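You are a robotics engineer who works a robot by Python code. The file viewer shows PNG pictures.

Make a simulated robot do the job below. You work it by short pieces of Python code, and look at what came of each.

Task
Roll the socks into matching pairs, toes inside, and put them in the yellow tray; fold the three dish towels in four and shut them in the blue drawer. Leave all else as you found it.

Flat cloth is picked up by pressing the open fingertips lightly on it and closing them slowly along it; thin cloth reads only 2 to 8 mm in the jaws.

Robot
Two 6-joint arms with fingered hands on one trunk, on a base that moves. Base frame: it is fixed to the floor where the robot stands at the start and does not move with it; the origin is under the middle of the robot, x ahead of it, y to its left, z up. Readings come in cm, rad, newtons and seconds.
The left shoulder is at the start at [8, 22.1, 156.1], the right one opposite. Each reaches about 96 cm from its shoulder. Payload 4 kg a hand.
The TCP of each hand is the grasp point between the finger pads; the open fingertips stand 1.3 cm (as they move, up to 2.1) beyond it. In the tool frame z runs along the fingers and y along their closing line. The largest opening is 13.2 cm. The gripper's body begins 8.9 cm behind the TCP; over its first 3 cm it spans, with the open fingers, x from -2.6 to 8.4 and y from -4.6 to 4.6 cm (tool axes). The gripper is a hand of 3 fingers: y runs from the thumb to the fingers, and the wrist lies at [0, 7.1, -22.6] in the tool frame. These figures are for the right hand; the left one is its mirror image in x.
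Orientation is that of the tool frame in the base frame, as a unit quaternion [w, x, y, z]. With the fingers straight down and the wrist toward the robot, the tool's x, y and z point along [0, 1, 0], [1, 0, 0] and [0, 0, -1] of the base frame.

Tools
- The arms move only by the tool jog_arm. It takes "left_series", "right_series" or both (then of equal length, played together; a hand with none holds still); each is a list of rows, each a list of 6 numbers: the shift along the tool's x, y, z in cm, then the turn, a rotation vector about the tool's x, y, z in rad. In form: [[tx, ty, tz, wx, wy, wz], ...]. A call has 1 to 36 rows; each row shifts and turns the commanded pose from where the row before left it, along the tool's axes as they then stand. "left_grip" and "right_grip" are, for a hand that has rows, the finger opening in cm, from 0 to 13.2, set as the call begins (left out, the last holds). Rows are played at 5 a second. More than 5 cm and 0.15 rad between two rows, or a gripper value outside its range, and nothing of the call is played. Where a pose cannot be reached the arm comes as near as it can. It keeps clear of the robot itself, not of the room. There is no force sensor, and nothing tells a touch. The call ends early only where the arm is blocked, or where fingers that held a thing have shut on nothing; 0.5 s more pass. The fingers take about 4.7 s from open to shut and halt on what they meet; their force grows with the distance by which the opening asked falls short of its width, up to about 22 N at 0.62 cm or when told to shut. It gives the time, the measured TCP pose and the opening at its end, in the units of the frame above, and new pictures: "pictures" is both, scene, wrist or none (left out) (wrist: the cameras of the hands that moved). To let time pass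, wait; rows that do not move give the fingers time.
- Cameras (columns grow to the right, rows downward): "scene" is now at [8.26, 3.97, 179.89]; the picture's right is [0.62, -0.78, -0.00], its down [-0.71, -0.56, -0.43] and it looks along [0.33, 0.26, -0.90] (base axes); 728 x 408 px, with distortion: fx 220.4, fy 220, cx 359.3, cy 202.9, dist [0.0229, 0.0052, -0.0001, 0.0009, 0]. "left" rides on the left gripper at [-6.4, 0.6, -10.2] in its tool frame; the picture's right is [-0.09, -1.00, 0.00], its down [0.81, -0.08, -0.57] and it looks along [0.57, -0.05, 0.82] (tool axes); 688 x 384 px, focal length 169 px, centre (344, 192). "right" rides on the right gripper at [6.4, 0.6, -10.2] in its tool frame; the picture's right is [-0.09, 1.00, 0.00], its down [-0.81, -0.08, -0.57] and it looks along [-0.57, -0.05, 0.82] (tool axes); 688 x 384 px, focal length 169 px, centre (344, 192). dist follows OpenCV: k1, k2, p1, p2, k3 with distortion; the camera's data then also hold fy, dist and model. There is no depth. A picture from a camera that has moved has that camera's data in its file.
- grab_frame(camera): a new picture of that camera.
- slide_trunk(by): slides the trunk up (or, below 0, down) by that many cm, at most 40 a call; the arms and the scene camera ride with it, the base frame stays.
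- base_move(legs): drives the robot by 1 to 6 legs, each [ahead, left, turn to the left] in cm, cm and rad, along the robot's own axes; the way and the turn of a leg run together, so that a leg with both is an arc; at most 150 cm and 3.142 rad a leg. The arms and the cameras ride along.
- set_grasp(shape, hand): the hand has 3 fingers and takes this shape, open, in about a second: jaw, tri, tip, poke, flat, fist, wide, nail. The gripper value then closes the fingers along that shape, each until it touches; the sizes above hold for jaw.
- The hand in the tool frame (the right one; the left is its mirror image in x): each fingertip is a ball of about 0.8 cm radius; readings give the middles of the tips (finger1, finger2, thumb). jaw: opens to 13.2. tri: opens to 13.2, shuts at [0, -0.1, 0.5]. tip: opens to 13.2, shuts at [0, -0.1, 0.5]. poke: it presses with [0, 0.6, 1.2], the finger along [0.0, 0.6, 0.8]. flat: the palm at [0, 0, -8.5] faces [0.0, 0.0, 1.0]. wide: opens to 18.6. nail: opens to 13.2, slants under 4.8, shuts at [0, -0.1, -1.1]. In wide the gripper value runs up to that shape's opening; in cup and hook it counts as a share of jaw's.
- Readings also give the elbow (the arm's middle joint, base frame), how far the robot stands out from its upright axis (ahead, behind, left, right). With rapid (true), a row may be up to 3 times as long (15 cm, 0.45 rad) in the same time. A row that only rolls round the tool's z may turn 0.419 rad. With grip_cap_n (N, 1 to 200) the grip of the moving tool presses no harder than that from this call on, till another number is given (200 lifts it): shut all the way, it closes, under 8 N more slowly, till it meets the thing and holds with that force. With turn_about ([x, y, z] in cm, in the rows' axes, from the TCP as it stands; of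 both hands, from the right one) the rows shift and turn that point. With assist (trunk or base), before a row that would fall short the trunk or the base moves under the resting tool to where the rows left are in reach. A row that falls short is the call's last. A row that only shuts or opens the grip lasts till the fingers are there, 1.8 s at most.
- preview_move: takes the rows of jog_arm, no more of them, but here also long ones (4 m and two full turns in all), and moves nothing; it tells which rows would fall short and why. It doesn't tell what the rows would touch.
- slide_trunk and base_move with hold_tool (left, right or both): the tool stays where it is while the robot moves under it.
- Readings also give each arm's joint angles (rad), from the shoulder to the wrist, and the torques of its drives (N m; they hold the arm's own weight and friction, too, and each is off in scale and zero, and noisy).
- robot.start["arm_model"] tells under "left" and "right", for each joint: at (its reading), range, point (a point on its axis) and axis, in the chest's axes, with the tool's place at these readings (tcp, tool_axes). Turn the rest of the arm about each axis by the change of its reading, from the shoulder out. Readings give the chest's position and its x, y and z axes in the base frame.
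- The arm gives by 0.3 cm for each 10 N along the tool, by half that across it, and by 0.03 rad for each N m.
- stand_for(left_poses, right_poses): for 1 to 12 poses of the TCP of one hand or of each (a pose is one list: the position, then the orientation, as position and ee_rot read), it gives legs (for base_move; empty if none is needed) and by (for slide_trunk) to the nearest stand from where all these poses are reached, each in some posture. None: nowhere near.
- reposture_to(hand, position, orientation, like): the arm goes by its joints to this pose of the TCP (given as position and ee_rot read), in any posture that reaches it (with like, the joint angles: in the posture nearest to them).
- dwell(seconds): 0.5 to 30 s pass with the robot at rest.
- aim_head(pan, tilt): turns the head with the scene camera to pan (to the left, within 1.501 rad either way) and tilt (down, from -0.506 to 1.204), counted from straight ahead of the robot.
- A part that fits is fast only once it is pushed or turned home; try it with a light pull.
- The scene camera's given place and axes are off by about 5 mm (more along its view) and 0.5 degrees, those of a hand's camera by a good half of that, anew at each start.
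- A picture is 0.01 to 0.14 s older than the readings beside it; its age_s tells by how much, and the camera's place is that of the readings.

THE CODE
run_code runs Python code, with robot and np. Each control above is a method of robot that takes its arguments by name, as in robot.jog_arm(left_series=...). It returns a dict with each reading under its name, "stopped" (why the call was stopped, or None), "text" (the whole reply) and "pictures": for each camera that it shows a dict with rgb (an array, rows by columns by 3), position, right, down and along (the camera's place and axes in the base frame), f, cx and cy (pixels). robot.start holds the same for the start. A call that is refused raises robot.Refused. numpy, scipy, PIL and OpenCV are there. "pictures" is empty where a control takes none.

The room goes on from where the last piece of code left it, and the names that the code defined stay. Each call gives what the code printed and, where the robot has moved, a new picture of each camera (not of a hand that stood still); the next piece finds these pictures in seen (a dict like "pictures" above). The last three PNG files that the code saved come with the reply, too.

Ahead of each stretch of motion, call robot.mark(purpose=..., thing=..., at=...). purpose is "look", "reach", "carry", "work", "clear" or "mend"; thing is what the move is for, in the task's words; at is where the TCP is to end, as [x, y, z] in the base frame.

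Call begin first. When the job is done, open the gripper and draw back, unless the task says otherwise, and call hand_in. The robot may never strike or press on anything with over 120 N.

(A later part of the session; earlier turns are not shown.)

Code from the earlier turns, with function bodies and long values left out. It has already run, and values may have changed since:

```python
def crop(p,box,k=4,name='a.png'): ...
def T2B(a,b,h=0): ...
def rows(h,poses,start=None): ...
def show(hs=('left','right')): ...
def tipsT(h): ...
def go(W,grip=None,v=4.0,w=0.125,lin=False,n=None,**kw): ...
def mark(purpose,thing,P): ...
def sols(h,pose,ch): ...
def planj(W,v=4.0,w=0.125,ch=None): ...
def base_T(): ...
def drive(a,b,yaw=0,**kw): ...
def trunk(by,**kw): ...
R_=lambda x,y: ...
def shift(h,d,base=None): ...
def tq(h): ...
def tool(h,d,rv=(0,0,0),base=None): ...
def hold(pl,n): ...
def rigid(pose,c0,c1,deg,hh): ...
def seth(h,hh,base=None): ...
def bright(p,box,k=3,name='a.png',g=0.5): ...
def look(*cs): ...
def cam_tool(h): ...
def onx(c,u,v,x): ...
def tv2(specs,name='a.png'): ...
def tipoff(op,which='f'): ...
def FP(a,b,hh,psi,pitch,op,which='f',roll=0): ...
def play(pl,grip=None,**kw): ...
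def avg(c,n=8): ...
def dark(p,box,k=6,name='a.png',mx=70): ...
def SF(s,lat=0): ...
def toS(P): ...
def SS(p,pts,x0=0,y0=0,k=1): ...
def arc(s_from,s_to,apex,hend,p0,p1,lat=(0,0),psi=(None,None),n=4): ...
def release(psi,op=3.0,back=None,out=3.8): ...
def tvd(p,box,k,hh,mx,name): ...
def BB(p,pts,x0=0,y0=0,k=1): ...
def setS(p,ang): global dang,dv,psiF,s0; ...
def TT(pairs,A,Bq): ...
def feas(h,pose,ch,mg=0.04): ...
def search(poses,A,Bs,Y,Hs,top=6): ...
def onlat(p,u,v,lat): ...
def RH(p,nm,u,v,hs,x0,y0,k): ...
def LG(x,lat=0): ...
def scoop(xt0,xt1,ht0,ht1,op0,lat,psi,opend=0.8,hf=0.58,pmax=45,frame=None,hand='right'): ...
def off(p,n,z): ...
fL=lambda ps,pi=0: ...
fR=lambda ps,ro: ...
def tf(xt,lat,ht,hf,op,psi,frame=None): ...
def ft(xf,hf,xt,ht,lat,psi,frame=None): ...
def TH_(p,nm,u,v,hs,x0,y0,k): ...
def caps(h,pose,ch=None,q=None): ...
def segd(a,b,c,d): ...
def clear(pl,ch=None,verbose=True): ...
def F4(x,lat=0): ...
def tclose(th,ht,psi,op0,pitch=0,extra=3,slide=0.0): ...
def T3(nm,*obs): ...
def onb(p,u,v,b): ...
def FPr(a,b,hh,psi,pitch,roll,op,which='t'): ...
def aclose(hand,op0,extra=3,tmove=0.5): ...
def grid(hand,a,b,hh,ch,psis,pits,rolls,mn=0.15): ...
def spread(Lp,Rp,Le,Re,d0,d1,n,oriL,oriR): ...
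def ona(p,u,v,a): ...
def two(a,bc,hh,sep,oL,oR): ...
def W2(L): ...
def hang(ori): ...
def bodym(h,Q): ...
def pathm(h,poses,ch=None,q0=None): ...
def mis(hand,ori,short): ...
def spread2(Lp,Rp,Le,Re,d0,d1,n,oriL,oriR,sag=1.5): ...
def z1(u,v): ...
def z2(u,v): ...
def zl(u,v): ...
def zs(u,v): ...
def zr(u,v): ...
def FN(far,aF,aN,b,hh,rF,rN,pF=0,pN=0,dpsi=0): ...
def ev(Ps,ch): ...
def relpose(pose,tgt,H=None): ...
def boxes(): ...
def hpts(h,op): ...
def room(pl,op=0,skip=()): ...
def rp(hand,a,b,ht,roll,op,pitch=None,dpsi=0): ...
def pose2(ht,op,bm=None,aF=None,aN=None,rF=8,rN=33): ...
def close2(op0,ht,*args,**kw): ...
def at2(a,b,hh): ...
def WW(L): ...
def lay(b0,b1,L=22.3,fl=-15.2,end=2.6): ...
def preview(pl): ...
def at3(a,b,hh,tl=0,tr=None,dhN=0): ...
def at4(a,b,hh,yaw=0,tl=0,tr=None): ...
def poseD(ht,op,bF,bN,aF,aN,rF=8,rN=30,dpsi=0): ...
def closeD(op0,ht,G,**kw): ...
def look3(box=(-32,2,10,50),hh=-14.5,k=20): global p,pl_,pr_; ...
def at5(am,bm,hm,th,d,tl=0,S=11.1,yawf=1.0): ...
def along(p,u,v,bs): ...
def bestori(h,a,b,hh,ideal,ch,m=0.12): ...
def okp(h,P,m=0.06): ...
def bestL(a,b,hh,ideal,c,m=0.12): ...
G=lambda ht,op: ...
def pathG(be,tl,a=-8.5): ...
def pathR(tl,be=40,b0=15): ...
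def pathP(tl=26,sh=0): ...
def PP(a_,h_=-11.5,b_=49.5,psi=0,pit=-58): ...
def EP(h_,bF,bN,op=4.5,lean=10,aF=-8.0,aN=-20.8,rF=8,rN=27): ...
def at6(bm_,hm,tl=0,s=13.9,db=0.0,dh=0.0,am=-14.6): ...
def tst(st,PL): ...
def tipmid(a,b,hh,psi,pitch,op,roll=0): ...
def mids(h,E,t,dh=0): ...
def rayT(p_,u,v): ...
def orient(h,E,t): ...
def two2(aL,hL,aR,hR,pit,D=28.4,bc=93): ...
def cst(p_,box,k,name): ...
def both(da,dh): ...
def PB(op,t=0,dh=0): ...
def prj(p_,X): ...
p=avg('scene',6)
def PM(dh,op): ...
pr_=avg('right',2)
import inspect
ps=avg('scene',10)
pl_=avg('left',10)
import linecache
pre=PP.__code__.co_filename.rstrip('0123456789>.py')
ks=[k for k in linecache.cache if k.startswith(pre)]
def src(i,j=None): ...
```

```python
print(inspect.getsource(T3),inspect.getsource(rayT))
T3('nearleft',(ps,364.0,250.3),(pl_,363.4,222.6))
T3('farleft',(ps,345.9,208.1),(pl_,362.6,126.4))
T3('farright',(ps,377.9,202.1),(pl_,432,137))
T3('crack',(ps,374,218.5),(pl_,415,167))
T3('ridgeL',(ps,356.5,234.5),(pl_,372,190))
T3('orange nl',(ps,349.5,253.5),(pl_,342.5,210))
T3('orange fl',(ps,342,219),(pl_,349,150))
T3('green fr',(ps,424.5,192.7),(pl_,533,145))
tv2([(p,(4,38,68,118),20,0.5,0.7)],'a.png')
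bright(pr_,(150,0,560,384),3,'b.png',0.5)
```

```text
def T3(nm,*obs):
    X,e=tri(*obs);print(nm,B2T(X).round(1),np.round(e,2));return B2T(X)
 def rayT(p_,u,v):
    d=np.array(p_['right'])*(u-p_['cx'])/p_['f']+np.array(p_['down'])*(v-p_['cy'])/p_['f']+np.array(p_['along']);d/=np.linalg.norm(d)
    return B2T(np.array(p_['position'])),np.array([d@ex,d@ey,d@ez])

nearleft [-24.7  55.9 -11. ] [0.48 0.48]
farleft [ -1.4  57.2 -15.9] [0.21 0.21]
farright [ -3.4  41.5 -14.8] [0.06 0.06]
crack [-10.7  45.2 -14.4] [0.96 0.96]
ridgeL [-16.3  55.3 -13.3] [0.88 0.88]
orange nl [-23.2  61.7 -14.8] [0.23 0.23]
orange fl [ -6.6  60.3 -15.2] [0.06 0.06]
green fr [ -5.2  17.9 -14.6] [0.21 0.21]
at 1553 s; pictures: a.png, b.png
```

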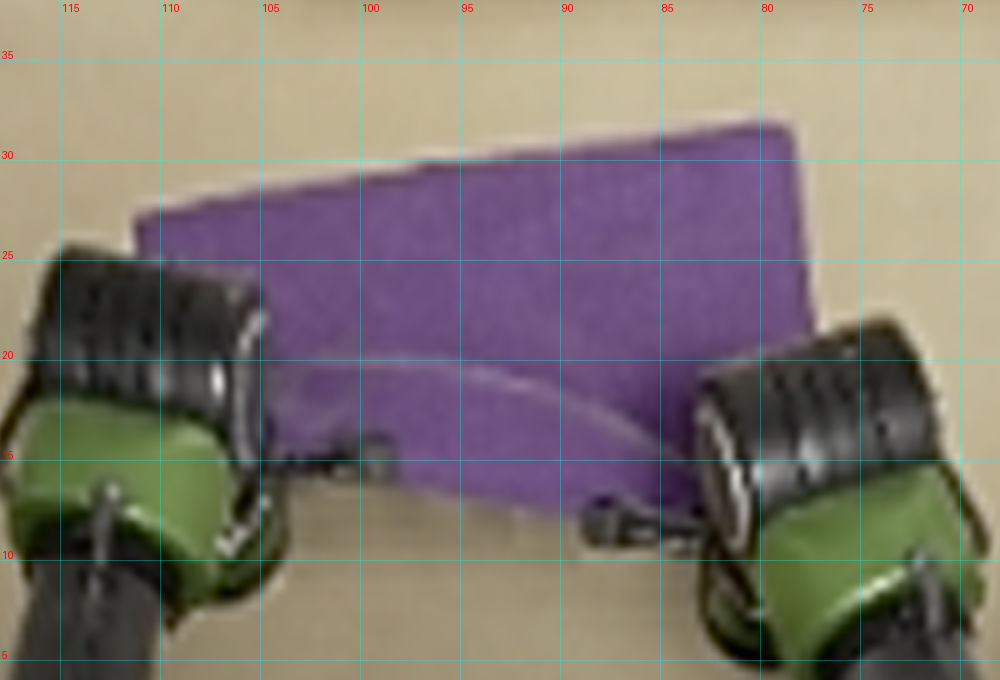

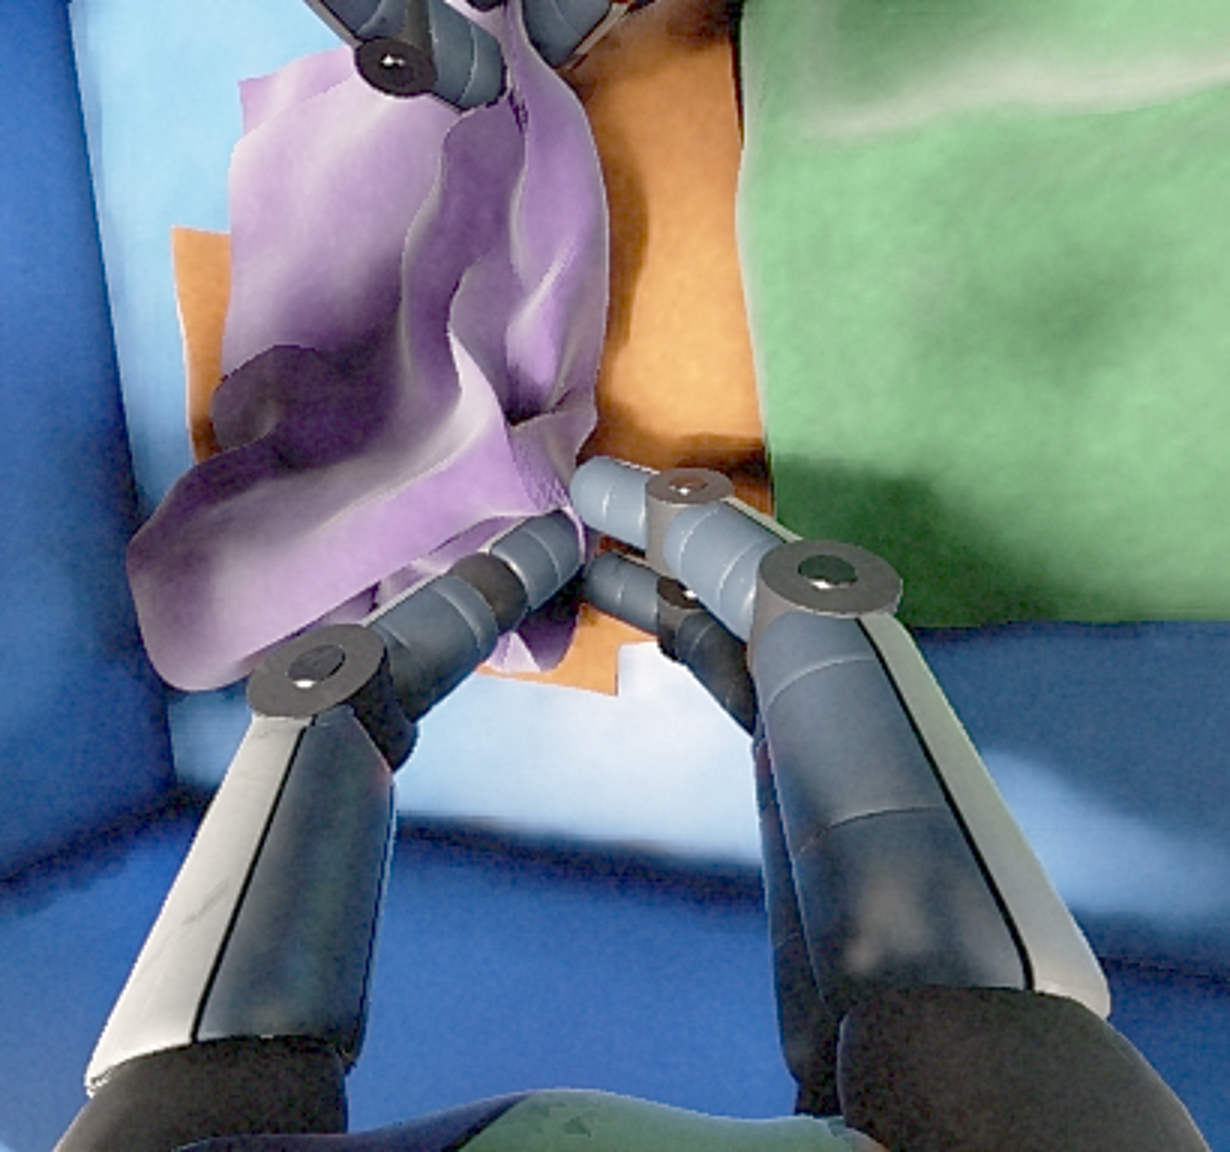

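```python
import re,os
out=[]
for i in range(0,522):
    s=''.join(linecache.getlines(f'code{i}'))
    m=re.findall(r"mark\('(\w+)','([^']*)'",s)
    if m: out.append(f"{i}:"+','.join(sorted(set(a[:2]+'/'+b.split()[0][:3] for a,b in m))))
print(' '.join(out))
print(os.getcwd())
with open('hist.txt','w') as f_:
    for k in range(0,522): f_.write(f'#### {k}\n'+''.join(linecache.getlines(f'code{k}')).rstrip()+'\n')
tv2([(ps,(-40,70,-10,170),6,0,0.8)],'c.png')
```

```text
11:re/bla 14:re/bla 17:wo/bla 18:ca/bla 22:ca/bla 25:wo/bla 27:cl/bla 29:wo/bla 34:cl/bla,re/bla 35:re/bla,wo/bla 36:wo/bla 38:me/bla 40:me/bla 42:re/bla,wo/bla 43:wo/bla 50:re/bla 51:wo/bla 52:wo/bla 55:me/bla 57:me/bla 58:me/bla 59:me/bla 61:me/bla 62:me/bla 63:me/bla 67:wo/bla 70:me/bla 73:re/bla 74:wo/bla 76:wo/bla 83:wo/bla 91:wo/bla 93:wo/bla 94:wo/bla 96:re/bla,wo/bla 98:re/bla 99:wo/bla 101:cl/bla,wo/bla 103:wo/bla 105:cl/bla 110:re/bla 111:re/bla 112:wo/bla 113:wo/bla 115:wo/bla 116:re/bla 118:re/bla 119:ca/bla 121:ca/bla 122:ca/bla 123:cl/bla 128:re/red 129:re/red 130:ca/red 140:cl/red 141:re/red 145:wo/red 147:me/red 148:wo/red 154:wo/red 155:re/red 157:me/red 161:wo/red 167:re/red 168:wo/red 173:wo/red 176:wo/red 178:wo/red 180:wo/red 183:cl/red 186:re/red 187:wo/red 191:cl/red,wo/red 193:wo/red 194:cl/red 196:re/red 197:wo/red 199:wo/red 200:re/red,wo/red 201:re/red 202:ca/red 203:ca/red 204:ca/red 205:ca/red,cl/red 207:re/dis 209:re/pur 210:re/pur 211:re/pur 212:wo/pur 214:me/pur 215:me/pur 217:wo/pur 219:wo/pur 224:re/pur 226:wo/pur 228:wo/pur 232:wo/pur 235:me/pur 237:wo/pur 238:wo/pur 241:me/pur 243:wo/pur 245:cl/pur 246:me/pur 248:me/pur 249:me/pur 250:cl/pur 251:re/gre 253:re/gre 254:wo/gre 255:wo/gre 258:re/gre 262:wo/gre 263:wo/gre 267:wo/gre 268:wo/gre 269:wo/gre 270:cl/gre 272:re/ora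 274:re/ora 276:wo/ora 277:wo/ora 282:re/ora 284:wo/ora 285:wo/ora 287:me/ora 292:wo/ora 295:wo/ora 296:wo/ora 297:wo/ora 299:wo/ora 301:cl/ora 304:re/blu 308:wo/blu 314:cl/blu 316:re/ora 318:re/ora 319:wo/ora 324:ca/ora 329:cl/ora 331:re/gre 332:wo/gre 336:ca/gre 342:me/gre 343:me/gre 348:me/gre 351:me/gre 354:me/gre 355:me/gre 358:me/gre 360:me/gre 362:me/gre 364:cl/gre,me/gre 371:me/gre 373:me/gre 375:me/gre 383:me/gre 388:me/gre 392:me/gre 397:me/gre 401:me/gre 407:me/gre 417:me/gre 420:me/gre 422:me/gre 424:me/gre 425:me/gre 426:me/gre 427:me/gre 428:cl/gre 429:re/gre 432:re/gre,wo/gre 433:ca/gre 438:ca/gre 443:wo/gre 445:me/gre 446:ca/gre 447:cl/gre 450:re/pur 451:re/pur,wo/pur 453:me/pur 455:me/pur 456:ca/pur 458:ca/pur 461:me/pur 463:cl/pur 467:re/blu 469:me/pur 470:me/pur 472:ca/pur 473:ca/pur 477:me/pur 485:me/pur 487:me/pur 488:me/pur 489:me/pur 490:me/pur 491:me/pur 494:me/pur 497:me/pur 498:me/pur 499:me/pur 501:me/pur 503:me/pur 505:wo/pur 507:me/pur 508:me/pur 510:me/pur 511:me/pur 512:cl/pur,wo/pur 513:me/pur 514:me/pur 516:me/pur 517:wo/pur 518:re/pur 519:wo/pur 520:ca/pur 521:ca/pur
/workdir/runs/start0
at 1553 s; pictures: c.png
```

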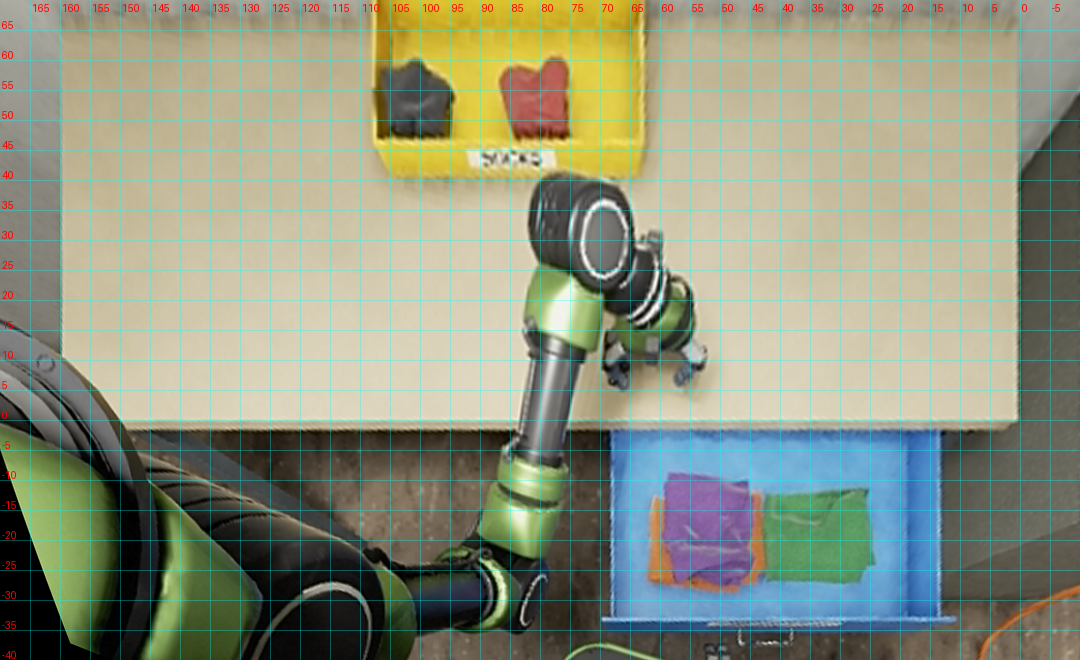

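```python
L_=open('hist.txt').read().split('\n')
idx={int(l.split()[1]):i+1 for i,l in enumerate(L_) if l.startswith('#### ')}
cum=np.cumsum([len(l)+8 for l in L_])
st=idx[206];out=[]
k0=206
for k in range(207,522):
    if cum[idx[k]-1]-cum[idx[k0]-1]>15000: out.append((k0,k-2,idx[k0],idx[k-1]-1));k0=k-1
print(out)
```

```text
[(206, 234, 1827, 2080), (235, 265, 2081, 2324), (266, 290, 2325, 2559), (291, 314, 2560, 2802), (315, 335, 2803, 3024), (336, 370, 3025, 3287), (371, 396, 3288, 3522), (397, 425, 3523, 3754), (426, 455, 3755, 4037), (456, 478, 4038, 4286), (479, 503, 4287, 4512)]
at 1553 s; pictures: none, as the robot has not moved
```

View /workdir/runs/start0/hist.txt

```text
  1827	#### 206
  1828	print(ST['trunk travel left (down, up)'],ST['chest position'],ST['stands out'],ST['left_joint angles'],LIM)
  1829	Wl=[TP(24,95,9,132,46),TP(33,100,16,118,30),TP(33,108,24,100,15)]
  1830	Wr=[TP(42,72,17,-99,20),TP(37,69,21,-97,17),TP(32,64,24,-95,15)]
  1831	pl=plan({'left':Wl,'right':Wr});print(preview(pl));follow('left',pl['left']);follow('right',pl['right']);clear(pl)
  1832	#### 207
  1833	print(inspect.getsource(Rdown))
  1834	Wl=[TP(24,95,9,132,46),TP(33,100,15,118,30,-5),TP(34,106,21,100,12,-12)]
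  1835	Wr=[TP(42,72,16,-99,18,4),TP(38,69,19,-97,14,8),TP(33,64,21,-95,10,12)]
  1836	pl=plan({'left':Wl,'right':Wr});print(preview(pl));follow('left',pl['left']);follow('right',pl['right']);clear(pl)
  1837	print(Wr[-1][1][:,2]@ex,Wl[-1][1][:,2]@ex)
  1838	mark('reach','dish towels',TP(30,40,21,-95,10,12))
  1839	r=play(pl,grip={'left':4,'right':4},quiet=True)
  1840	r=drive(-18,62,0);show()
  1841	pr=avg('right',4);ps=avg('scene',6)
  1842	tv2([(ps,(-2,70,-4,66),12,1,0.8),(pr,(-2,70,-4,66),12,1,0.7)],'c.png')
  1843	#### 208
  1844	pr=avg('right',8)
  1845	bright(pr,(310,160,440,280),8,'a.png',0.45);bright(pr,(255,0,475,145),6,'b.png',0.5);bright(ps,(380,205,460,280),12,'c.png',0.45)
  1846	VA=(pr,ps,avg('left',4))
  1847	#### 209
  1848	W=[TP(24,62,14,92,12,-4),TP(19.5,53.5,8.5,90,10,0)]
  1849	pl=plan({'left':W});print(preview(pl));follow('left',pl['left']);c=clear(pl)
  1850	mark('reach','purple dish towel',W[-1])
  1851	r=play(pl,grip={'left':3.5})
  1852	pl_=avg('left',6);pr=avg('right',4)
  1853	bright(pl_,(250,40,560,300),4,'a.png',0.5)
  1854	tv2([(pl_,(6,32,28,58),30,0,0.5),(pr,(6,32,28,58),30,0,0.5)],'c.png')
  1855	#### 210
  1856	T3('C2',(pl_,391.3,140.5),(pr,342.8,208.1));T3('C1',(pl_,250+438/4,40+362/4),(pr,310+168/8,160+345/8))
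  1857	print(inspect.getsource(tipoff))
  1858	th=(21.5,48.3);psi=130
  1859	W=[FP(th[0]-0.1,th[1]+0.5,3.2,psi-8,0,3.0,'t'),FP(*th,0.5,psi,0,3.0,'t')]
  1860	pl=plan({'left':W},v=[2.5,1.0]);print(preview(pl));follow('left',pl['left']);c=clear(pl)
  1861	mark('reach','purple dish towel',W[-1])
  1862	r=play(pl,grip={'left':3.0});print(tipsT('left'))
  1863	pl_=avg('left',6)
  1864	bright(pl_,(250,60,470,260),5,'a.png',0.5)
  1865	#### 211
  1866	th=(21.7,48.45);psi=120
  1867	W=[FP(th[0]+0.1,th[1]+0.3,3.6,psi-5,0,3.0,'t'),FP(*th,0.45,psi,0,3.0,'t')]
  1868	pl=plan({'left':W},v=[2.5,1.0]);follow('left',pl['left'])
  1869	mark('reach','purple dish towel',W[-1])
  1870	r=play(pl,grip={'left':3.0});print(tipsT('left'))
  1871	pl_=avg('left',6)
  1872	bright(pl_,(250,60,470,260),5,'a.png',0.5)
  1873	#### 212
  1874	def tclose(th,ht,psi,op0,pitch=0,extra=3,slide=0.0):
  1875	    "rows that keep the thumb tip in place while the hand closes"
  1876	    N=int(np.ceil(op0/0.56));u=np.array([np.cos(rad(psi)),np.sin(rad(psi))]);out=[]
  1877	    for k in range(1,N+1):
  1878	        op=max(0.0,op0-0.56*k);out.append(FP(*(np.array(th)+u*slide*k/N),ht,psi,pitch,op,'t'))
  1879	    return out+[out[-1]]*extra
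  1880	mark('work','purple dish towel',TP(*th,5,psi))
  1881	r=play({'left':tclose(th,0.47,psi,3.0)},grip={'left':0},grip_cap_n=14);print(tipsT('left'))
  1882	p0=avg('left',3);bright(p0,(250,60,470,260),4,'b.png',0.5)
  1883	r=go({'left':[shift('left',[0,1,2]),shift('left',[-0.5,4,6])]},v=[1,2])
  1884	pl_=avg('left',4)
  1885	bright(pl_,(250,60,470,260),4,'a.png',0.5)
  1886	#### 213
  1887	pl_=avg('left',8);pr=avg('right',8);ps=avg('scene',8)
  1888	tv2([(pl_,(6,32,22,54),28,0,0.45),(pr,(6,32,22,54),28,0,0.45)],'c.png')
  1889	bright(pl_,(340,130,520,300),6,'a.png',0.45)
  1890	bright(ps,(380,205,460,280),12,'b.png',0.45)
  1891	#### 214
  1892	psi=118;u=np.array([np.cos(rad(psi)),np.sin(rad(psi))]);F=np.array([21.15,48.95]);op=2.6
  1893	W=[FP(*(F+0.8*u),3.5,psi,24,op),FP(*F,0.45,psi,24,op)]
  1894	mark('mend','purple dish towel',W[-1])
  1895	go({'left':W},grip={'left':op},v=[1.6,0.9],w=0.12,quiet=True);print(tipsT('left'))
  1896	p0=avg('left',3);bright(p0,(250,60,470,260),4,'b.png',0.5)
  1897	W=[FP(*(F+2.2*u),0.42,psi,18,op),FP(*(F+3.4*u),0.42,psi,0.5,op)]
  1898	r=go({'left':W},v=0.8,w=0.1);print(tipsT('left'))
  1899	pl_=avg('left',4)
  1900	bright(pl_,(250,60,470,260),4,'a.png',0.5)
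  1901	#### 215
  1902	F2=F+2.1*u;op=2.2
  1903	W=[FP(*(F+3.0*u),1.0,psi,0,op),FP(*F2,0.9,psi,0,op),FP(*F2,0.22,psi,0,op)]
  1904	mark('mend','purple dish towel',W[-1])
  1905	go({'left':W},grip={'left':op},v=0.6,quiet=True);print(tipsT('left'))
  1906	p0=avg('left',3);bright(p0,(250,60,470,260),4,'b.png',0.5)
  1907	r=play(hold({'left':[shift('left',[0,0,0.03])]},6),grip={'left':0},grip_cap_n=14);print(tipsT('left'))
  1908	pl_=avg('left',4)
  1909	bright(pl_,(250,60,470,260),4,'a.png',0.5)
  1910	#### 216
  1911	print(tipsT('left'))
  1912	go({'left':[FP(*F2,0.22,psi,0,op)]},n=2,quiet=True);print(tipsT('left'))
  1913	p0=avg('left',3);bright(p0,(250,60,470,260),4,'b.png',0.5)
  1914	r=play(hold({'left':[shift('left',[0,0,0.03])]},6),grip={'left':0},grip_cap_n=14);print(tipsT('left'))
  1915	pl_=avg('left',4)
  1916	bright(pl_,(250,60,470,260),4,'a.png',0.5)
  1917	#### 217
  1918	W=[shift('left',[-0.3,1.2,1.5]),TP(20,56,8,110,0)]
  1919	mark('work','purple dish towel',W[-1])
  1920	r=go({'left':W},v=[1,2])
  1921	pl_=avg('left',4);pr=avg('right',4)
  1922	bright(pl_,(250,60,520,300),4,'a.png',0.5);bright(pr,(260,160,440,290),6,'b.png',0.45)
  1923	#### 218
  1924	for H in (142.1,150,156):
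  1925	    ch=chest_at(-18,62.7,H,0.01)
  1926	    for hh in (30,45,60):
  1927	        best=[]
  1928	        for psi in (70,90,110):
  1929	            for pit in (0,20,40,60,80):
  1930	                for ro in (0,-20,-40,-60,-80):
  1931	                    m=feas('left',TP(26,68,hh,psi,pit,ro),ch)
  1932	                    if m>0.2: best.append((round(float(m),2),psi,pit,ro))
  1933	        print(H,hh,len(best),[b for b in best if b[1]==90])
  1934	#### 219
  1935	mark('work','purple dish towel',TP(24,64,50,90,70))
  1936	trunk(14)
  1937	Wl=[TP(22,61,34,98,35),TP(24,65,50,90,68)]
  1938	Wr=[TP(30,40,31,-93,35,8),TP(25,38,26,-90,68,0)]
  1939	pl=plan({'left':Wl,'right':Wr},v=3.2);follow('left',pl['left']);follow('right',pl['right']);clear(pl)
  1940	r=play(pl)
  1941	pl_=avg('left',3);pr=avg('right',4);ps=avg('scene',4)
  1942	bright(pr,(0,0,688,384),2,'a.png',0.55);bright(ps,(280,130,460,300),5,'b.png',0.55)
  1943	#### 220
  1944	Wl=[TP(22,63,34,98,35),TP(24,70,50,90,68)]
  1945	Wr=[TP(28,44,31,-100,33,8),TP(21,48,26,-108,60,0)]
  1946	pl=plan({'left':Wl,'right':Wr},v=3.2);follow('left',pl['left']);follow('right',pl['right']);clear(pl)
  1947	r=play(pl)
  1948	pl_=avg('left',3);pr=avg('right',4);ps=avg('scene',4)
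  1949	bright(pr,(0,0,688,384),2,'a.png',0.55);bright(ps,(270,130,450,300),5,'b.png',0.55)
  1950	#### 221
  1951	pl_=avg('left',4);pr=avg('right',6);ps=avg('scene',8)
  1952	bright(pr,(160,60,440,220),5,'a.png',0.45);bright(ps,(320,160,380,265),10,'b.png',0.55);bright(pl_,(0,0,400,200),3,'c.png',0.5)
  1953	#### 222
  1954	def T3(nm,*obs):
  1955	    X,e=tri(*obs);print(nm,B2T(X).round(1),np.round(e,2));return B2T(X)
  1956	cA=T3('corner',(pr,160+728/5,60+450/5),(ps,320+372/10,160+568/10))
  1957	T3('fold',(pr,160+688/5,60+115/5),(ps,320+372/10,160+505/10))
  1958	T3('bottom',(pr,160+1210/5,60+228/5),(ps,320+424/10,160+770/10))
  1959	T3('bottom2',(pr,160+1283/5,60+290/5),(ps,320+424/10,160+770/10))
  1960	print(B2T(pr['position']),B2T(ps['position']))
  1961	# rays through the corner and along its hem, cut with planes b=const
  1962	def onb(p,u,v,b):
  1963	    o,d=ray(p,u,v);t=(b-B2T(o)[1])/(d@ey);return B2T(o+t*d).round(1)
  1964	for nm,u,v in [('corner',728,450),('hem1',400,452),('hem2',100,462),('low hem',712,270),('bundle edge',730,375),('bundle front',760,635)]:
  1965	    print(nm,[onb(pr,160+u/5,60+v/5,b) for b in (62,64,66,68)])
  1966	#### 223
  1967	ch=chest()
  1968	def FPr(a,b,hh,psi,pitch,roll,op,which='t'): return FP(a,b,hh,psi,pitch,op,which,roll)
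  1969	for psi in (-45,-55,-65,-75):
  1970	    print(psi,[(ro,round(float(feas('right',FPr(25.8,64.6,25.8,psi,0,ro,4),ch)),2)) for ro in (30,45,60,75,90)])
  1971	print(sols('right',FPr(25.8,64.6,25.8,-55,0,70,4),ch),ST['right_joint angles'])
  1972	#### 224
  1973	W=[FPr(19.5,56.5,27,-80,28,35,4),FPr(20.3,62.0,26.2,-48,0,65,4)]
  1974	pl=plan({'right':W},v=2.5,w=0.14);follow('right',pl['right']);clear(pl)
  1975	mark('reach','purple dish towel',FPr(25.8,64.6,25.8,-48,0,65,4))
  1976	r=play(pl,grip={'right':4})
  1977	pr=avg('right',4);ps=avg('scene',6)
  1978	bright(pr,(160,40,520,300),4,'a.png',0.45);bright(ps,(320,160,400,265),10,'b.png',0.55)
  1979	#### 225
  1980	cA=T3('corner',(pr,322.5,169.3),(ps,357.8,217.5))
  1981	W=[FPr(21.2,64.3,26.2,-48,0,65,4),FPr(23.3,64.8,26.1,-48,0,65,4),FPr(25.9,64.6,25.9,-48,0,65,4)]
  1982	r=go({'right':W},v=1.3);print(tipsT('right'))
  1983	pr=avg('right',4);ps=avg('scene',6)
  1984	bright(pr,(200,60,480,280),4,'a.png',0.45);bright(ps,(320,160,400,265),8,'b.png',0.55)
  1985	#### 226
  1986	def aclose(hand,op0,extra=3,tmove=0.5):
  1987	    "close in the air; the thumb tip moves only tmove toward the fingers"
  1988	    P,R=CMD[hand];N=int(np.ceil(op0/0.56));out=[]
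  1989	    for k in range(1,N+1):
  1990	        op=max(0,op0-0.56*k);out.append((P+R[:,1]*(-(op0-op)/2+tmove*k/N),R))
  1991	    return out+[out[-1]]*extra
  1992	mark('work','purple dish towel',CMD['right'])
  1993	r=play({'right':aclose('right',4.1)},grip={'right':0},grip_cap_n=14)
  1994	pr=avg('right',3)
  1995	bright(pr,(200,60,480,280),4,'a.png',0.45)
  1996	for H in (156,):
  1997	    ch=chest()
  1998	    for hh in (30,40,48):
  1999	        for (psi,pit,ro) in [(90,0,-60),(90,20,-40),(90,40,-20),(90,40,0),(90,60,0),(110,30,-30),(70,20,-60),(110,60,0)]:
  2000	            print(hh,psi,pit,ro,round(float(feas('left',TP(24,76,hh,psi,pit,ro),ch)),2),round(float(feas('right',TP(24,50,hh,-psi,pit,-ro),ch)),2),end=' | ')
  2001	        print()
  2002	#### 227
  2003	def grid(hand,a,b,hh,ch,psis,pits,rolls,mn=0.15):
  2004	    out=[]
  2005	    for psi in psis:
  2006	        for pit in pits:
  2007	            for ro in rolls:
  2008	                m=feas(hand,TP(a,b,hh,psi,pit,ro),ch)
  2009	                if m>mn: out.append((round(float(m),2),psi,pit,ro))
  2010	    return sorted(out,reverse=True)
  2011	ch=chest_at(-26,77,156.1,0)
  2012	for a,hh in [(35,47),(13,24),(35,3)]:
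  2013	    print(a,hh,'R',grid('right',a,64.5,hh,ch,(-40,-55,-70,-90),(-30,0,25,50,70),(-20,0,20,40))[:14])
  2014	    print(a,hh,'L',grid('left',a,89.5,hh,ch,(70,90,110),(0,25,50,70),(20,0,-20,-40))[:14])
  2015	#### 228
  2016	mark('work','purple dish towel',TP(33,65,48,-90,25,35))
  2017	r=drive(-26,77,0);show()
  2018	Lp=B2T(CMD['left'][0]);Rp=B2T(CMD['right'][0])
  2019	def spread(Lp,Rp,Le,Re,d0,d1,n,oriL,oriR):
  2020	    "swing the right hand up round the left one at a steady distance"
  2021	    Wl=[];Wr=[];v0=(Rp-Lp)/np.linalg.norm(Rp-Lp);v1=(Re-Le)/np.linalg.norm(Re-Le)
  2022	    sl=Slerp([0,1],Rot.from_matrix([CMD['left'][1],TP(0,0,0,*oriL)[1]]));sr=Slerp([0,1],Rot.from_matrix([CMD['right'][1],TP(0,0,0,*oriR)[1]]))
  2023	    for t in np.linspace(0,1,n+1)[1:]:
  2024	        l=Lp+(Le-Lp)*t;v=v0*(1-t)+v1*t;v/=np.linalg.norm(v);d=d0+(d1-d0)*t-1.5*np.sin(np.pi*t)
  2025	        Wl.append((T2B(*l),sl(t).as_matrix()));Wr.append((T2B(*(l+v*d)),sr(t).as_matrix()))
  2026	    return {'left':Wl,'right':Wr}
  2027	W=spread(Lp,Rp,np.array([31,89.3,48.]),np.array([31,64.8,48.]),np.linalg.norm(Rp-Lp),24.3,5,(90,35,-30),(-85,30,35))
  2028	pl=plan(W,v=2.6);follow('left',pl['left']);follow('right',pl['right']);clear(pl)
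  2029	r=play(pl)
  2030	pr=avg('right',2);ps=avg('scene',4);pl_=avg('left',2)
  2031	bright(ps,(270,130,450,300),5,'b.png',0.55)
  2032	#### 229
  2033	pr=avg('right',4);ps=avg('scene',6);pl_=avg('left',4)
  2034	bright(pr,(190,110,450,250),5,'a.png',0.45);bright(pl_,(240,120,500,240),5,'c.png',0.45);bright(ps,(300,120,420,215),9,'b.png',0.55)
  2035	def ona(p,u,v,a):
  2036	    o,d=ray(p,u,v);t=(a-B2T(o)[0])/(d@ex);return B2T(o+t*d).round(1)
  2037	for nm,u,v in [('BL',339.4,204.4),('BM',364,203.2),('BR',385,200)]: print(nm,[ona(ps,u,v,a) for a in (29,31,33)])
  2038	#### 230
  2039	T3('BR',(pr,428,142),(ps,388.9,175));T3('BR fold',(pr,190+1190/5,110+305/5),(ps,300+755/9,120+712/9));T3('BL',(pl_,240+440/5,120+295/5),(ps,339.4,204.4))
  2040	T3('TR tip',(pr,190+622/5,110+625/5),(pl_,240+1135/5,120+458/5))
  2041	ch=chest()
  2042	print(grid('right',31,64,48,ch,(-45,-55,-65),(0,25,50,70),(0,20,40,60),0.05))
  2043	print(grid('right',31,64,38,ch,(-45,-55,-65),(0,25,50,70),(0,20,40,60),0.05))
  2044	print(grid('right',15,64,23,ch,(-45,-55,-65),(-30,0,25,50,70),(0,20,40,60),0.05))
  2045	#### 231
  2046	W={'left':[TP(29.5,89.8,48.5,90,35,-30)],'right':[TP(29.5,64.3,48.5,-78,28,35)]}
  2047	pl=plan(W,n=5);follow('right',pl['right'])
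  2048	r=play(pl)
  2049	pr=avg('right',4);ps=avg('scene',6);pl_=avg('left',4)
  2050	bright(pr,(190,110,450,250),5,'a.png',0.45);bright(ps,(300,120,420,215),9,'b.png',0.55)
  2051	#### 232
  2052	def two(a,bc,hh,sep,oL,oR): return TP(a,bc+sep/2,hh,*oL),TP(a,bc-sep/2,hh,*oR)
  2053	def W2(L): return {'left':[x[0] for x in L],'right':[x[1] for x in L]}
  2054	sep=25.3
  2055	W=W2([two(30.5,77.5,44,sep,(90,30,-30),(-78,24,35)),two(26,79.5,38,sep,(90,20,-30),(-76,12,35)),two(20,80.5,32,sep,(90,10,-30),(-74,0,35))])
  2056	pl=plan(W,v=2.0);follow('right',pl['right']);follow('left',pl['left'])
  2057	mark('work','purple dish towel',W['right'][-1])
  2058	r=play(pl)
  2059	pr=avg('right',3);ps=avg('scene',6);pl_=avg('left',3)
  2060	bright(ps,(290,130,430,260),7,'b.png',0.55)
  2061	tv2([(pr,(5,45,55,100),18,0,0.5),(pl_,(5,45,55,100),18,0,0.5)],'c.png')
  2062	#### 233
  2063	R0=TP(0,0,0,-48,0,65)[1];l_t=R0.T@(0.98*ex-0.21*ez);s_t=R0.T@(0.21*ex+0.98*ez)
  2064	def hang(ori):
  2065	    R=TP(0,0,0,*ori)[1];l=R@l_t;s=R@s_t
  2066	    return np.round([l@ex,l@ey,l@ez],2),round(float(np.degrees(np.arctan2(s@ey,s@ex))))
  2067	for o in [(-78,28,35),(-90,45,0),(-90,45,10),(-80,45,0),(-100,45,0),(-90,55,0)]: print(o,hang(o))
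  2068	ch=chest()
  2069	for a,hh in [(32,48),(27,38),(21,32),(16,25)]:
  2070	    print(a,hh,[(o,round(float(feas('right',TP(a,67,hh,*o),ch)),2)) for o in [(-90,45,0),(-90,45,10),(-100,45,0),(-100,45,5),(-110,45,0),(-90,55,0),(-90,35,10)]])
  2071	#### 234
  2072	RL0=TP(0,0,0,118,0,0)[1];sL=RL0.T@(0.707*ex-0.707*ey);lL=RL0.T@(-0.707*ex-0.707*ey)
  2073	res=[]
  2074	for psi in range(85,126,5):
  2075	    for pit in range(-10,41,10):
  2076	        for ro in range(-70,1,10):
  2077	            m=min(feas('left',TP(a,92.5,hh,psi,pit,ro),ch) for a,hh in [(31,48),(26,38)])
  2078	            if m>0.15:
  2079	                R=TP(0,0,0,psi,pit,ro)[1];res.append((round(float(-(R@sL)@ey),2),round(float((R@lL)@ey),2),round(float(m),2),psi,pit,ro))
  2080	print(sorted(res,reverse=True)[:12])
[4714 lines total]
```

View /workdir/runs/start0/hist.txt

```text
  2081	#### 235
  2082	W=W2([two(26,79.5,41,25.3,(91,6,-36),(-88,28,14)),two(31,79,49,25.4,(92,3,-42),(-95,42,-2))])
  2083	pl=plan(W,v=2.6);follow('right',pl['right']);follow('left',pl['left'])
  2084	mark('mend','purple dish towel',W['right'][-1])
  2085	r=play(pl)
  2086	pr=avg('right',3);ps=avg('scene',6);pl_=avg('left',3)
  2087	bright(pr,(190,80,480,250),4,'a.png',0.45);bright(ps,(295,120,415,215),9,'b.png',0.55)
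  2088	#### 236
  2089	W={'right':[TP(31,66.3,48.6,-85,36,9)]}
  2090	pl=plan(W,n=4);follow('right',pl['right'])
  2091	r=play(pl)
  2092	pr=avg('right',3);ps=avg('scene',6);pl_=avg('left',3)
  2093	bright(pr,(200,40,540,250),4,'a.png',0.45);bright(ps,(295,120,415,215),9,'b.png',0.55)
  2094	#### 237
  2095	oR=(-88,37,9)
  2096	W=W2([two(31,79.2,45,25.3,(92,4,-40),oR),two(26.5,79.8,38.5,25.3,(92,5,-35),oR),two(20.5,80.2,32,25.3,(92,6,-30),oR),two(15.5,80.4,26.5,25.3,(94,6,-25),(-90,35,9))])
  2097	pl=plan(W,v=2.0);follow('right',pl['right']);follow('left',pl['left'])
  2098	mark('work','purple dish towel',W['right'][-1])
  2099	r=play(pl)
  2100	pr=avg('right',3);ps=avg('scene',6);pl_=avg('left',3)
  2101	bright(ps,(290,130,430,260),7,'b.png',0.55)
  2102	tv2([(pr,(0,45,55,100),18,0,0.5),(pl_,(0,45,55,100),18,0,0.5)],'c.png')
  2103	#### 238
  2104	W=W2([two(12.5,80.2,22,25.3,(96,5,-22),(-90,35,7)),two(13.8,79.8,17.5,25.3,(99,4,-16),(-88,33,3)),two(20.5,79.2,11,25.3,(103,2,-8),(-84,30,-4)),two(27,78.7,5.0,25.3,(106,0,0),(-80,26,-10))])
  2105	pl=plan(W,v=2.0);follow('right',pl['right']);follow('left',pl['left'])
  2106	mark('work','purple dish towel',W['right'][-1])
  2107	r=play(pl)
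  2108	pr=avg('right',3);ps=avg('scene',6);pl_=avg('left',3)
  2109	tv2([(ps,(0,45,55,100),18,0,0.55)],'b.png')
  2110	tv2([(pr,(0,45,55,100),18,0,0.5),(pl_,(0,45,55,100),18,0,0.5)],'c.png')
  2111	#### 239
  2112	trunk(-10)
  2113	W=W2([two(15.8,80.0,15.5,25.3,(97,4,-20),(-88,33,5)),two(21,79.3,10.5,25.3,(102,2,-9),(-84,30,-3)),two(27,78.7,5.0,25.3,(106,0,0),(-80,26,-10))])
  2114	pl=plan(W,v=2.0);follow('right',pl['right']);follow('left',pl['left'])
  2115	r=play(pl)
  2116	pr=avg('right',3);ps=avg('scene',6);pl_=avg('left',3)
  2117	tv2([(ps,(0,45,55,100),18,0,0.55)],'b.png')
  2118	tv2([(pr,(0,45,55,100),18,0,0.5),(pl_,(0,45,55,100),18,0,0.5)],'c.png')
  2119	#### 240
  2120	ps=avg('scene',12)
  2121	bright(ps,(305,180,405,250),12,'a.png',0.42)
  2122	bright(pr,(180,100,460,260),5,'b.png',0.42)
  2123	bright(pl_,(380,160,640,320),5,'c.png',0.42)
  2124	#### 241
  2125	W=W2([two(23,79,11,25.3,(103,2,-8),(-84,30,-2)),two(16,79,18.5,25.3,(100,4,-16),(-88,33,6)),two(9,79,20,25.3,(100,4,-20),(-92,28,14)),two(4.5,78.8,16.5,25.3,(100,2,-20),(-95,22,20))])
  2126	pl=plan(W,v=2.6);follow('right',pl['right']);follow('left',pl['left'])
  2127	mark('mend','purple dish towel',W['right'][-1])
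  2128	r=play(pl)
  2129	pr=avg('right',3);ps=avg('scene',6);pl_=avg('left',3)
  2130	tv2([(ps,(-5,45,55,100),18,0,0.55)],'b.png')
  2131	tv2([(pr,(0,45,55,100),18,0,0.5),(pl_,(0,45,55,100),18,0,0.5)],'c.png')
  2132	#### 242
  2133	W={'left':[TP(3.2,91.2,13.5,100,2,-18)],'right':[TP(-1.0,66.2,13.2,-98,18,26)]}
  2134	pl=plan(W,v=1.2);follow('right',pl['right']);follow('left',pl['left'])
  2135	r=play(pl)
  2136	pr=avg('right',3);ps=avg('scene',6);pl_=avg('left',3)
  2137	tv2([(ps,(-5,45,55,100),18,0,0.55)],'b.png')
  2138	tv2([(pr,(0,45,55,100),18,0,0.5),(pl_,(0,45,55,100),18,0,0.5)],'c.png')
  2139	#### 243
  2140	W=W2([two(5.5,78.7,17.5,25.3,(100,3,-19),(-95,24,20)),two(12,78.7,19.3,25.3,(100,4,-18),(-90,32,10)),two(19,78.6,16.8,25.3,(101,3,-13),(-87,33,3)),two(24.8,78.5,11.3,25.3,(104,2,-6),(-83,30,-4)),two(27.8,78.4,5.0,25.3,(106,0,0),(-80,26,-10))])
  2141	pl=plan(W,v=2.2);follow('right',pl['right']);follow('left',pl['left'])
  2142	mark('work','purple dish towel',W['right'][-1])
  2143	r=play(pl)
  2144	pr=avg('right',3);ps=avg('scene',8);pl_=avg('left',3)
  2145	tv2([(ps,(0,45,55,100),18,0,0.5)],'b.png')
  2146	tv2([(pr,(0,45,55,100),18,0,0.5),(pl_,(0,45,55,100),18,0,0.5)],'c.png')
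  2147	#### 244
  2148	W=W2([two(5.5,78.7,17.5,25.3,(100,3,-19),(-95,15,20)),two(12,78.7,19.3,25.3,(100,4,-18),(-90,24,10)),two(19,78.6,16.8,25.3,(101,3,-13),(-87,29,3)),two(24.8,78.5,11.3,25.3,(104,2,-6),(-83,29,-4)),two(27.8,78.4,5.0,25.3,(106,0,0),(-80,26,-10))])
  2149	pl=plan(W,v=2.2);Q=follow('right',pl['right']);print(Q[:8,:2].round(2).tolist())
  2150	r=play(pl)
  2151	pr=avg('right',3);ps=avg('scene',8);pl_=avg('left',3)
  2152	tv2([(ps,(0,45,55,100),18,0,0.5)],'b.png')
  2153	tv2([(pr,(0,45,55,100),18,0,0.5),(pl_,(0,45,55,100),18,0,0.5)],'c.png')
  2154	#### 245
  2155	W={'left':[TP(29.6,90.9,2.2,106,0,0)],'right':[TP(30.6,65.5,3.0,-76,22,-6)]}
  2156	pl=plan(W,v=1.0);follow('right',pl['right'])
  2157	play(pl,quiet=True)
  2158	mark('clear','purple dish towel',TP(30,62,13,-90,12,5))
  2159	W={'left':[TP(29.8,91.2,2.9,106,0,0)],'right':[TP(30.8,64.6,3.6,-76,22,-6)]}
  2160	play(plan(W,n=7,ease=False),grip={'left':3.4,'right':3.6},quiet=True)
  2161	W={'left':[TP(30,91.8,6,105,0,0),TP(29,94,14,100,0,-5)],'right':[TP(31,63.6,7.5,-78,20,-4),TP(29,62,14,-90,8,5)]}
  2162	r=go(W,v=[1.4,2.5])
  2163	pr=avg('right',3);ps=avg('scene',8);pl_=avg('left',3)
  2164	tv2([(ps,(0,45,55,100),18,0,0.5)],'b.png')
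  2165	tv2([(pr,(0,45,55,100),18,0,0.5),(pl_,(0,45,55,100),18,0,0.5)],'c.png')
  2166	#### 246
  2167	W={'right':[TP(15,63,9.5,-95,5,0)]}
  2168	pl=plan(W,v=3);follow('right',pl['right'])
  2169	mark('mend','purple dish towel',W['right'][-1])
  2170	p1=pr
  2171	r=play(pl)
  2172	pr=avg('right',6);ps=avg('scene',8)
  2173	bright(pr,(150,20,450,260),4,'a.png',0.42)
  2174	bright(p1,(250,130,400,250),7,'b.png',0.42)
  2175	#### 247
  2176	T3('T',(pr,280.5,134.3),(p1,315.7,215.7))
  2177	T3('F',(pr,150+735/4,20+467/4),(p1,250+668/7,130+617/7))
  2178	T3('fin base',(pr,150+485/4,20+268/4),(p1,250+445/7,130+440/7))
  2179	T3('hem cross',(pr,150+570/4,20+280/4),(p1,250+590/7,130+435/7))
  2180	T3('Z',(pr,150+555/4,20+330/4),(p1,250+545/7,130+490/7))
  2181	TH_(pr,'ridge',435,210,[1,2,3,4],150,20,4);TH_(pr,'ridge near',430,500,[1,2,3,4],150,20,4)
  2182	#### 248
  2183	W=[TP(18.6,68.0,6.5,-95,0),TP(18.9,68.35,2.7,-95,0)]
  2184	mark('mend','purple dish towel',W[-1])
  2185	r=go({'right':W},grip={'right':2.2},v=[2,1.2]);print(tipsT('right'))
  2186	pr=avg('right',4)
  2187	bright(pr,(220,40,470,280),4,'a.png',0.42)
  2188	#### 249
  2189	play(hold({'right':[CMD['right']]},6),grip={'right':0},grip_cap_n=14,quiet=True)
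  2190	W=[TP(17.6,67.2,4.4,-97,2),TP(14.3,64.5,4.0,-100,4),TP(12.3,63.2,2.6,-102,5)]
  2191	mark('mend','purple dish towel',W[-1])
  2192	r=go({'right':W},v=1.2)
  2193	pr=avg('right',4);ps=avg('scene',8);pl_=avg('left',3)
  2194	bright(pr,(120,0,470,280),3,'a.png',0.42)
  2195	tv2([(ps,(0,45,55,100),18,0,0.5),(pl_,(0,45,55,100),18,0,0.5)],'c.png')
  2196	#### 250
  2197	mark('clear','purple dish towel',TP(20,55,16,-95,8,6))
  2198	play(plan({'right':[TP(12.3,62.7,3.0,-102,5)]},n=6,ease=False),grip={'right':3.2},quiet=True)
  2199	r=go({'right':[TP(12.5,61.5,6.5,-101,6),TP(22,56,16,-95,8,8)]},v=[1.6,3])
  2200	pr=avg('right',4);ps=avg('scene',8)
  2201	tv2([(ps,(0,45,55,100),18,0,0.5),(pr,(0,45,55,100),18,0,0.5)],'c.png')
  2202	#### 251
  2203	mark('reach','green dish towel',TP(48,56,10,100,20))
  2204	r=drive(-13,60,0);show()
  2205	pr=avg('right',6);ps=avg('scene',8);pl_=avg('left',6)
  2206	tv2([(ps,(28,66,22,62),20,1,0.6),(pr,(28,66,22,62),20,1,0.55)],'c.png')
  2207	bright(pl_,(380,0,688,200),4,'a.png',0.5)
  2208	bright(ps,(360,155,470,235),10,'b.png',0.55)
  2209	#### 252
  2210	bright(pr,(200,0,340,140),6,'a.png',0.5)
  2211	T3('G2',(pl_,510,142.5),(pr,240,62.5));T3('G2',(pl_,510,142.5),(ps,373.2,190.7));T3('fold end',(pl_,546.3,108.8),(ps,373.3,182.8));T3('near hem',(pl_,380+660/4,612/4),(ps,382.5,189.5))
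  2212	T3('G1',(pl_,504,212),(pr,316.5,133))
  2213	TH_(pl_,'flap top',850,550,[2,3,4,5],380,0,4);TH_(pl_,'bar edge',700,640,[2,3,4,5],380,0,4)
  2214	#### 253
  2215	W={'left':[TP(46,62,12,100,0,-5),TP(48.5,53.5,7.5,97,0,0)],'right':[TP(31,38,18,-95,12,8),TP(26,37,20,-98,18,8)]}
  2216	pl=plan(W,v=3.5);follow('left',pl['left']);follow('right',pl['right']);clear(pl)
  2217	mark('reach','green dish towel',TP(49.4,51.5,1,97,0))
  2218	r=play(pl,grip={'left':2.3})
  2219	pl_=avg('left',6)
  2220	bright(pl_,(280,40,540,260),4,'a.png',0.55)
  2221	tv2([(pl_,(42,60,42,60),45,0.3,0.55)],'c.png')
  2222	#### 254
  2223	psi=92;op=2.3
  2224	W=[FP(49.55,53.4,3.2,psi,0,op),FP(49.55,53.35,0.27,psi,0,op)]
  2225	go({'left':W},v=[2,0.9],quiet=True);print(tipsT('left'))
  2226	p0=avg('left',3);bright(p0,(250,60,470,260),4,'b.png',0.55)
  2227	mark('work','green dish towel',TP(47,55,8,95,10))
  2228	r=play(hold({'left':[shift('left',[0,0.2,0.02])]},6),grip={'left':0},grip_cap_n=14);print(tipsT('left'))
  2229	pl_=avg('left',3)
  2230	bright(pl_,(250,60,470,260),4,'a.png',0.55)
  2231	#### 255
  2232	r=go({'left':[shift('left',[0,0.3,1.6]),TP(48,53,9,94,8)]},v=[0.6,2.2]);
  2233	p0=avg('left',2);bright(p0,(250,60,520,280),3,'c.png',0.55)
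  2234	trunk(10)
  2235	mark('work','green dish towel',TP(30,62,57,92,70))
  2236	Wl=[TP(42,53,36,96,32),TP(33,57,50,94,56),TP(29,64,58,92,70)]
  2237	Wr=[TP(26,39,29,-100,26,8),TP(26,41,30,-104,45,4),TP(25,43,32,-108,60,0)]
  2238	pl=plan({'left':Wl,'right':Wr},v=3.4);follow('left',pl['left']);follow('right',pl['right']);clear(pl)
  2239	r=play(pl)
  2240	pl_=avg('left',3);pr=avg('right',4);ps=avg('scene',4)
  2241	bright(pr,(0,0,688,384),2,'a.png',0.55);bright(ps,(280,120,460,300),5,'b.png',0.55)
  2242	#### 256
  2243	upd(robot.dwell(seconds=3))
  2244	pl_=avg('left',3);pr=avg('right',3);ps=avg('scene',5)
  2245	bright(pr,(180,50,450,200),5,'a.png',0.42);bright(ps,(320,135,400,240),9,'b.png',0.55);bright(pl_,(0,0,380,210),3,'c.png',0.5)
  2246	#### 257
  2247	cA=T3('near corner',(pr,353,157.6),(ps,360.6,231.4));print(np.linalg.norm(cA-B2T(CMD['left'][0])))
  2248	T3('bottom',(pr,180+1185/5,50+155/5),(ps,320+535/9,135+770/9))
  2249	T3('far lobe',(pr,180+625/5,50+200/5),(ps,320+135/9,135+560/9))
  2250	T3('leftcam tip',(pl_,178/3,460/3),(ps,320+145/9,135+690/9))
  2251	for nm,u,v in [('corner',865,538),('hem1',690,598),('hem2',430,655),('hem3',100,735),('low hem',810,405)]:
  2252	    print(nm,[onb(pr,180+u/5,50+v/5,b) for b in (58,60,62,64)])
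  2253	for nm,u,v in [('corner',365,868),('h1',330,720),('h2',305,590),('h3',325,300),('left sil',258,740)]:
  2254	    print(nm,[B2T(onz(ps,320+u/9,135+v/9,ZT+hh)).round(1) for hh in (18,24,30,45)])
  2255	#### 258
  2256	W=[FPr(20,52,29,-85,30,42,4.5),FPr(19.5,62.6,24.3,-62,0,80,4.5)]
  2257	pl=plan({'right':W},v=2.8,w=0.14);follow('right',pl['right']);clear(pl)
  2258	print(feas('right',FPr(26,62.6,24,-62,0,80,4.5),chest()))
  2259	mark('reach','green dish towel',FPr(26,62.6,24,-62,0,80,4.5))
  2260	r=play(pl,grip={'right':4.5})
  2261	pr2=pr;pr=avg('right',4);ps=avg('scene',6)
  2262	bright(pr,(160,20,520,280),4,'a.png',0.45);bright(ps,(320,170,400,275),9,'b.png',0.55)
  2263	#### 259
  2264	def bodym(h,Q):
  2265	    sg=GEO[h]['sg'];S=GEO[h]['S'];el=Q[:,1]+0.103
  2266	    ey_=(S[1]+37.7*np.sin(el)*np.sin(Q[:,0]*sg))*sg;ex_=S[0]+37.7*np.sin(el)*np.cos(Q[:,0]*sg)
  2267	    return np.maximum(ey_-18.9,ex_-6)
  2268	def pathm(h,poses,ch=None,q0=None):
  2269	    Q=follow(h,poses,ch,q0,verbose=False)
  2270	    if Q is None: return -9,-9,9
  2271	    M=np.minimum(Q-LIM[h][:,0],LIM[h][:,1]-Q)
  2272	    return round(float(M.min()),2),round(float(bodym(h,Q).min()),1),round(float(np.abs(np.diff(Q,axis=0)).max()) if len(Q)>1 else 0,2)
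  2273	E=FPr(19.5,62.6,24.3,-62,0,80,4.5);res=[]
  2274	for a in (22,25):
  2275	  for b in (48,52):
  2276	    for psi in (-70,-90,-105):
  2277	      for pit in (0,15,30):
  2278	        for ro in (10,30):
  2279	            W=[TP(a,b,28,psi,pit,ro),E];m=pathm('right',plan({'right':W},v=4,w=0.148)['right']);res.append((m[1],m[0],m[2],a,b,psi,pit,ro))
  2280	print(sorted([x for x in res if x[1]>0.03],reverse=True)[:10])
  2281	#### 260
  2282	r=drive(-22,60.4,0,hold_tool='left');show()
  2283	W=[TP(19,50,28,-85,22,25),FPr(19.5,62.6,24.3,-62,0,80,4.5)]
  2284	pl=plan({'right':W},v=2.8,w=0.14);print(pathm('right',pl['right']));clear(pl)
  2285	r=play(pl,grip={'right':4.5})
  2286	pr=avg('right',4);ps=avg('scene',6)
  2287	bright(pr,(160,20,520,280),4,'a.png',0.45);bright(ps,(320,150,400,255),9,'b.png',0.55)
  2288	#### 261
  2289	cA=T3('corner',(pr,356.3,185),(ps,360.2,208.7));T3('hem',(pr,160+720/4,20+610/4),(ps,320+275/9,150+440/9))
  2290	tg=cA+np.array([1.7,1.8,2.0])
  2291	W=[TP(tg[0]-2.3,tg[1]-1.3,tg[2]+0.2,-58,0,80),TP(*tg,-56,0,80)]
  2292	r=go({'right':W},v=1.3);print(tipsT('right'))
  2293	pr=avg('right',3);ps=avg('scene',4)
  2294	bright(pr,(220,60,480,280),4,'a.png',0.45);bright(ps,(320,150,400,255),7,'b.png',0.55)
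  2295	#### 262
  2296	mark('work','green dish towel',CMD['right'])
  2297	r=play(hold({'right':[CMD['right']]},10),grip={'right':0},grip_cap_n=14)
  2298	pr=avg('right',2);bright(pr,(220,60,480,280),4,'a.png',0.45)
  2299	bc=119;sep=35
  2300	P=[]
  2301	for a,hh in [(15,34),(24,22),(31,12),(26,12),(16,2.5)]:
  2302	    l,r_=two(a,bc,hh,sep,(90,0,-18 if hh>20 else -5),(-80,0,18 if hh>8 else 25));P+=[('left',l),('right',r_)]
  2303	print(search(P,(-36,-32,-28,-24),(bc,),(0,),(146,151,156)))
  2304	#### 263
  2305	mark('work','green dish towel',TP(16,101.5,34,-88,8,22))
  2306	r=drive(-30,119,0);show()
  2307	Lp=B2T(CMD['left'][0]);Rp=B2T(CMD['right'][0])
  2308	W=spread(Lp,Rp,np.array([16,136.3,34.]),np.array([16,101.5,34.]),np.linalg.norm(Rp-Lp),34.8,5,(92,10,-22),(-88,8,22))
  2309	pl=plan(W,v=2.8);print(pathm('left',pl['left']),pathm('right',pl['right']));clear(pl)
  2310	r=play(pl)
  2311	pr=avg('right',2);ps=avg('scene',4);pl_=avg('left',2)
  2312	bright(ps,(280,140,440,260),7,'b.png',0.55)
  2313	#### 264
  2314	W={'left':[TP(16,137.3,34,92,10,-20)],'right':[TP(16,100.9,34,-85,8,20)]}
  2315	r=play(plan(W,n=4))
  2316	pr=avg('right',3);ps=avg('scene',5);pl_=avg('left',3)
  2317	bright(ps,(290,165,430,240),9,'b.png',0.55);bright(pl_,(260,90,688,260),3,'a.png',0.5);bright(pr,(0,100,428,270),3,'c.png',0.5)
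  2318	#### 265
  2319	import inspect, linecache
  2320	for f in [TP,FP,FPr,two,W2,spread,aclose,plan,hold,play,go,drive,trunk,mark,clear,pathm,tv2,avg,bright,T3,TH_,tipsT,show,feas]:
  2321	    try:
  2322	        print(inspect.getsource(f))
  2323	    except Exception as e:
  2324	        print(f, e)
[4714 lines total]
```

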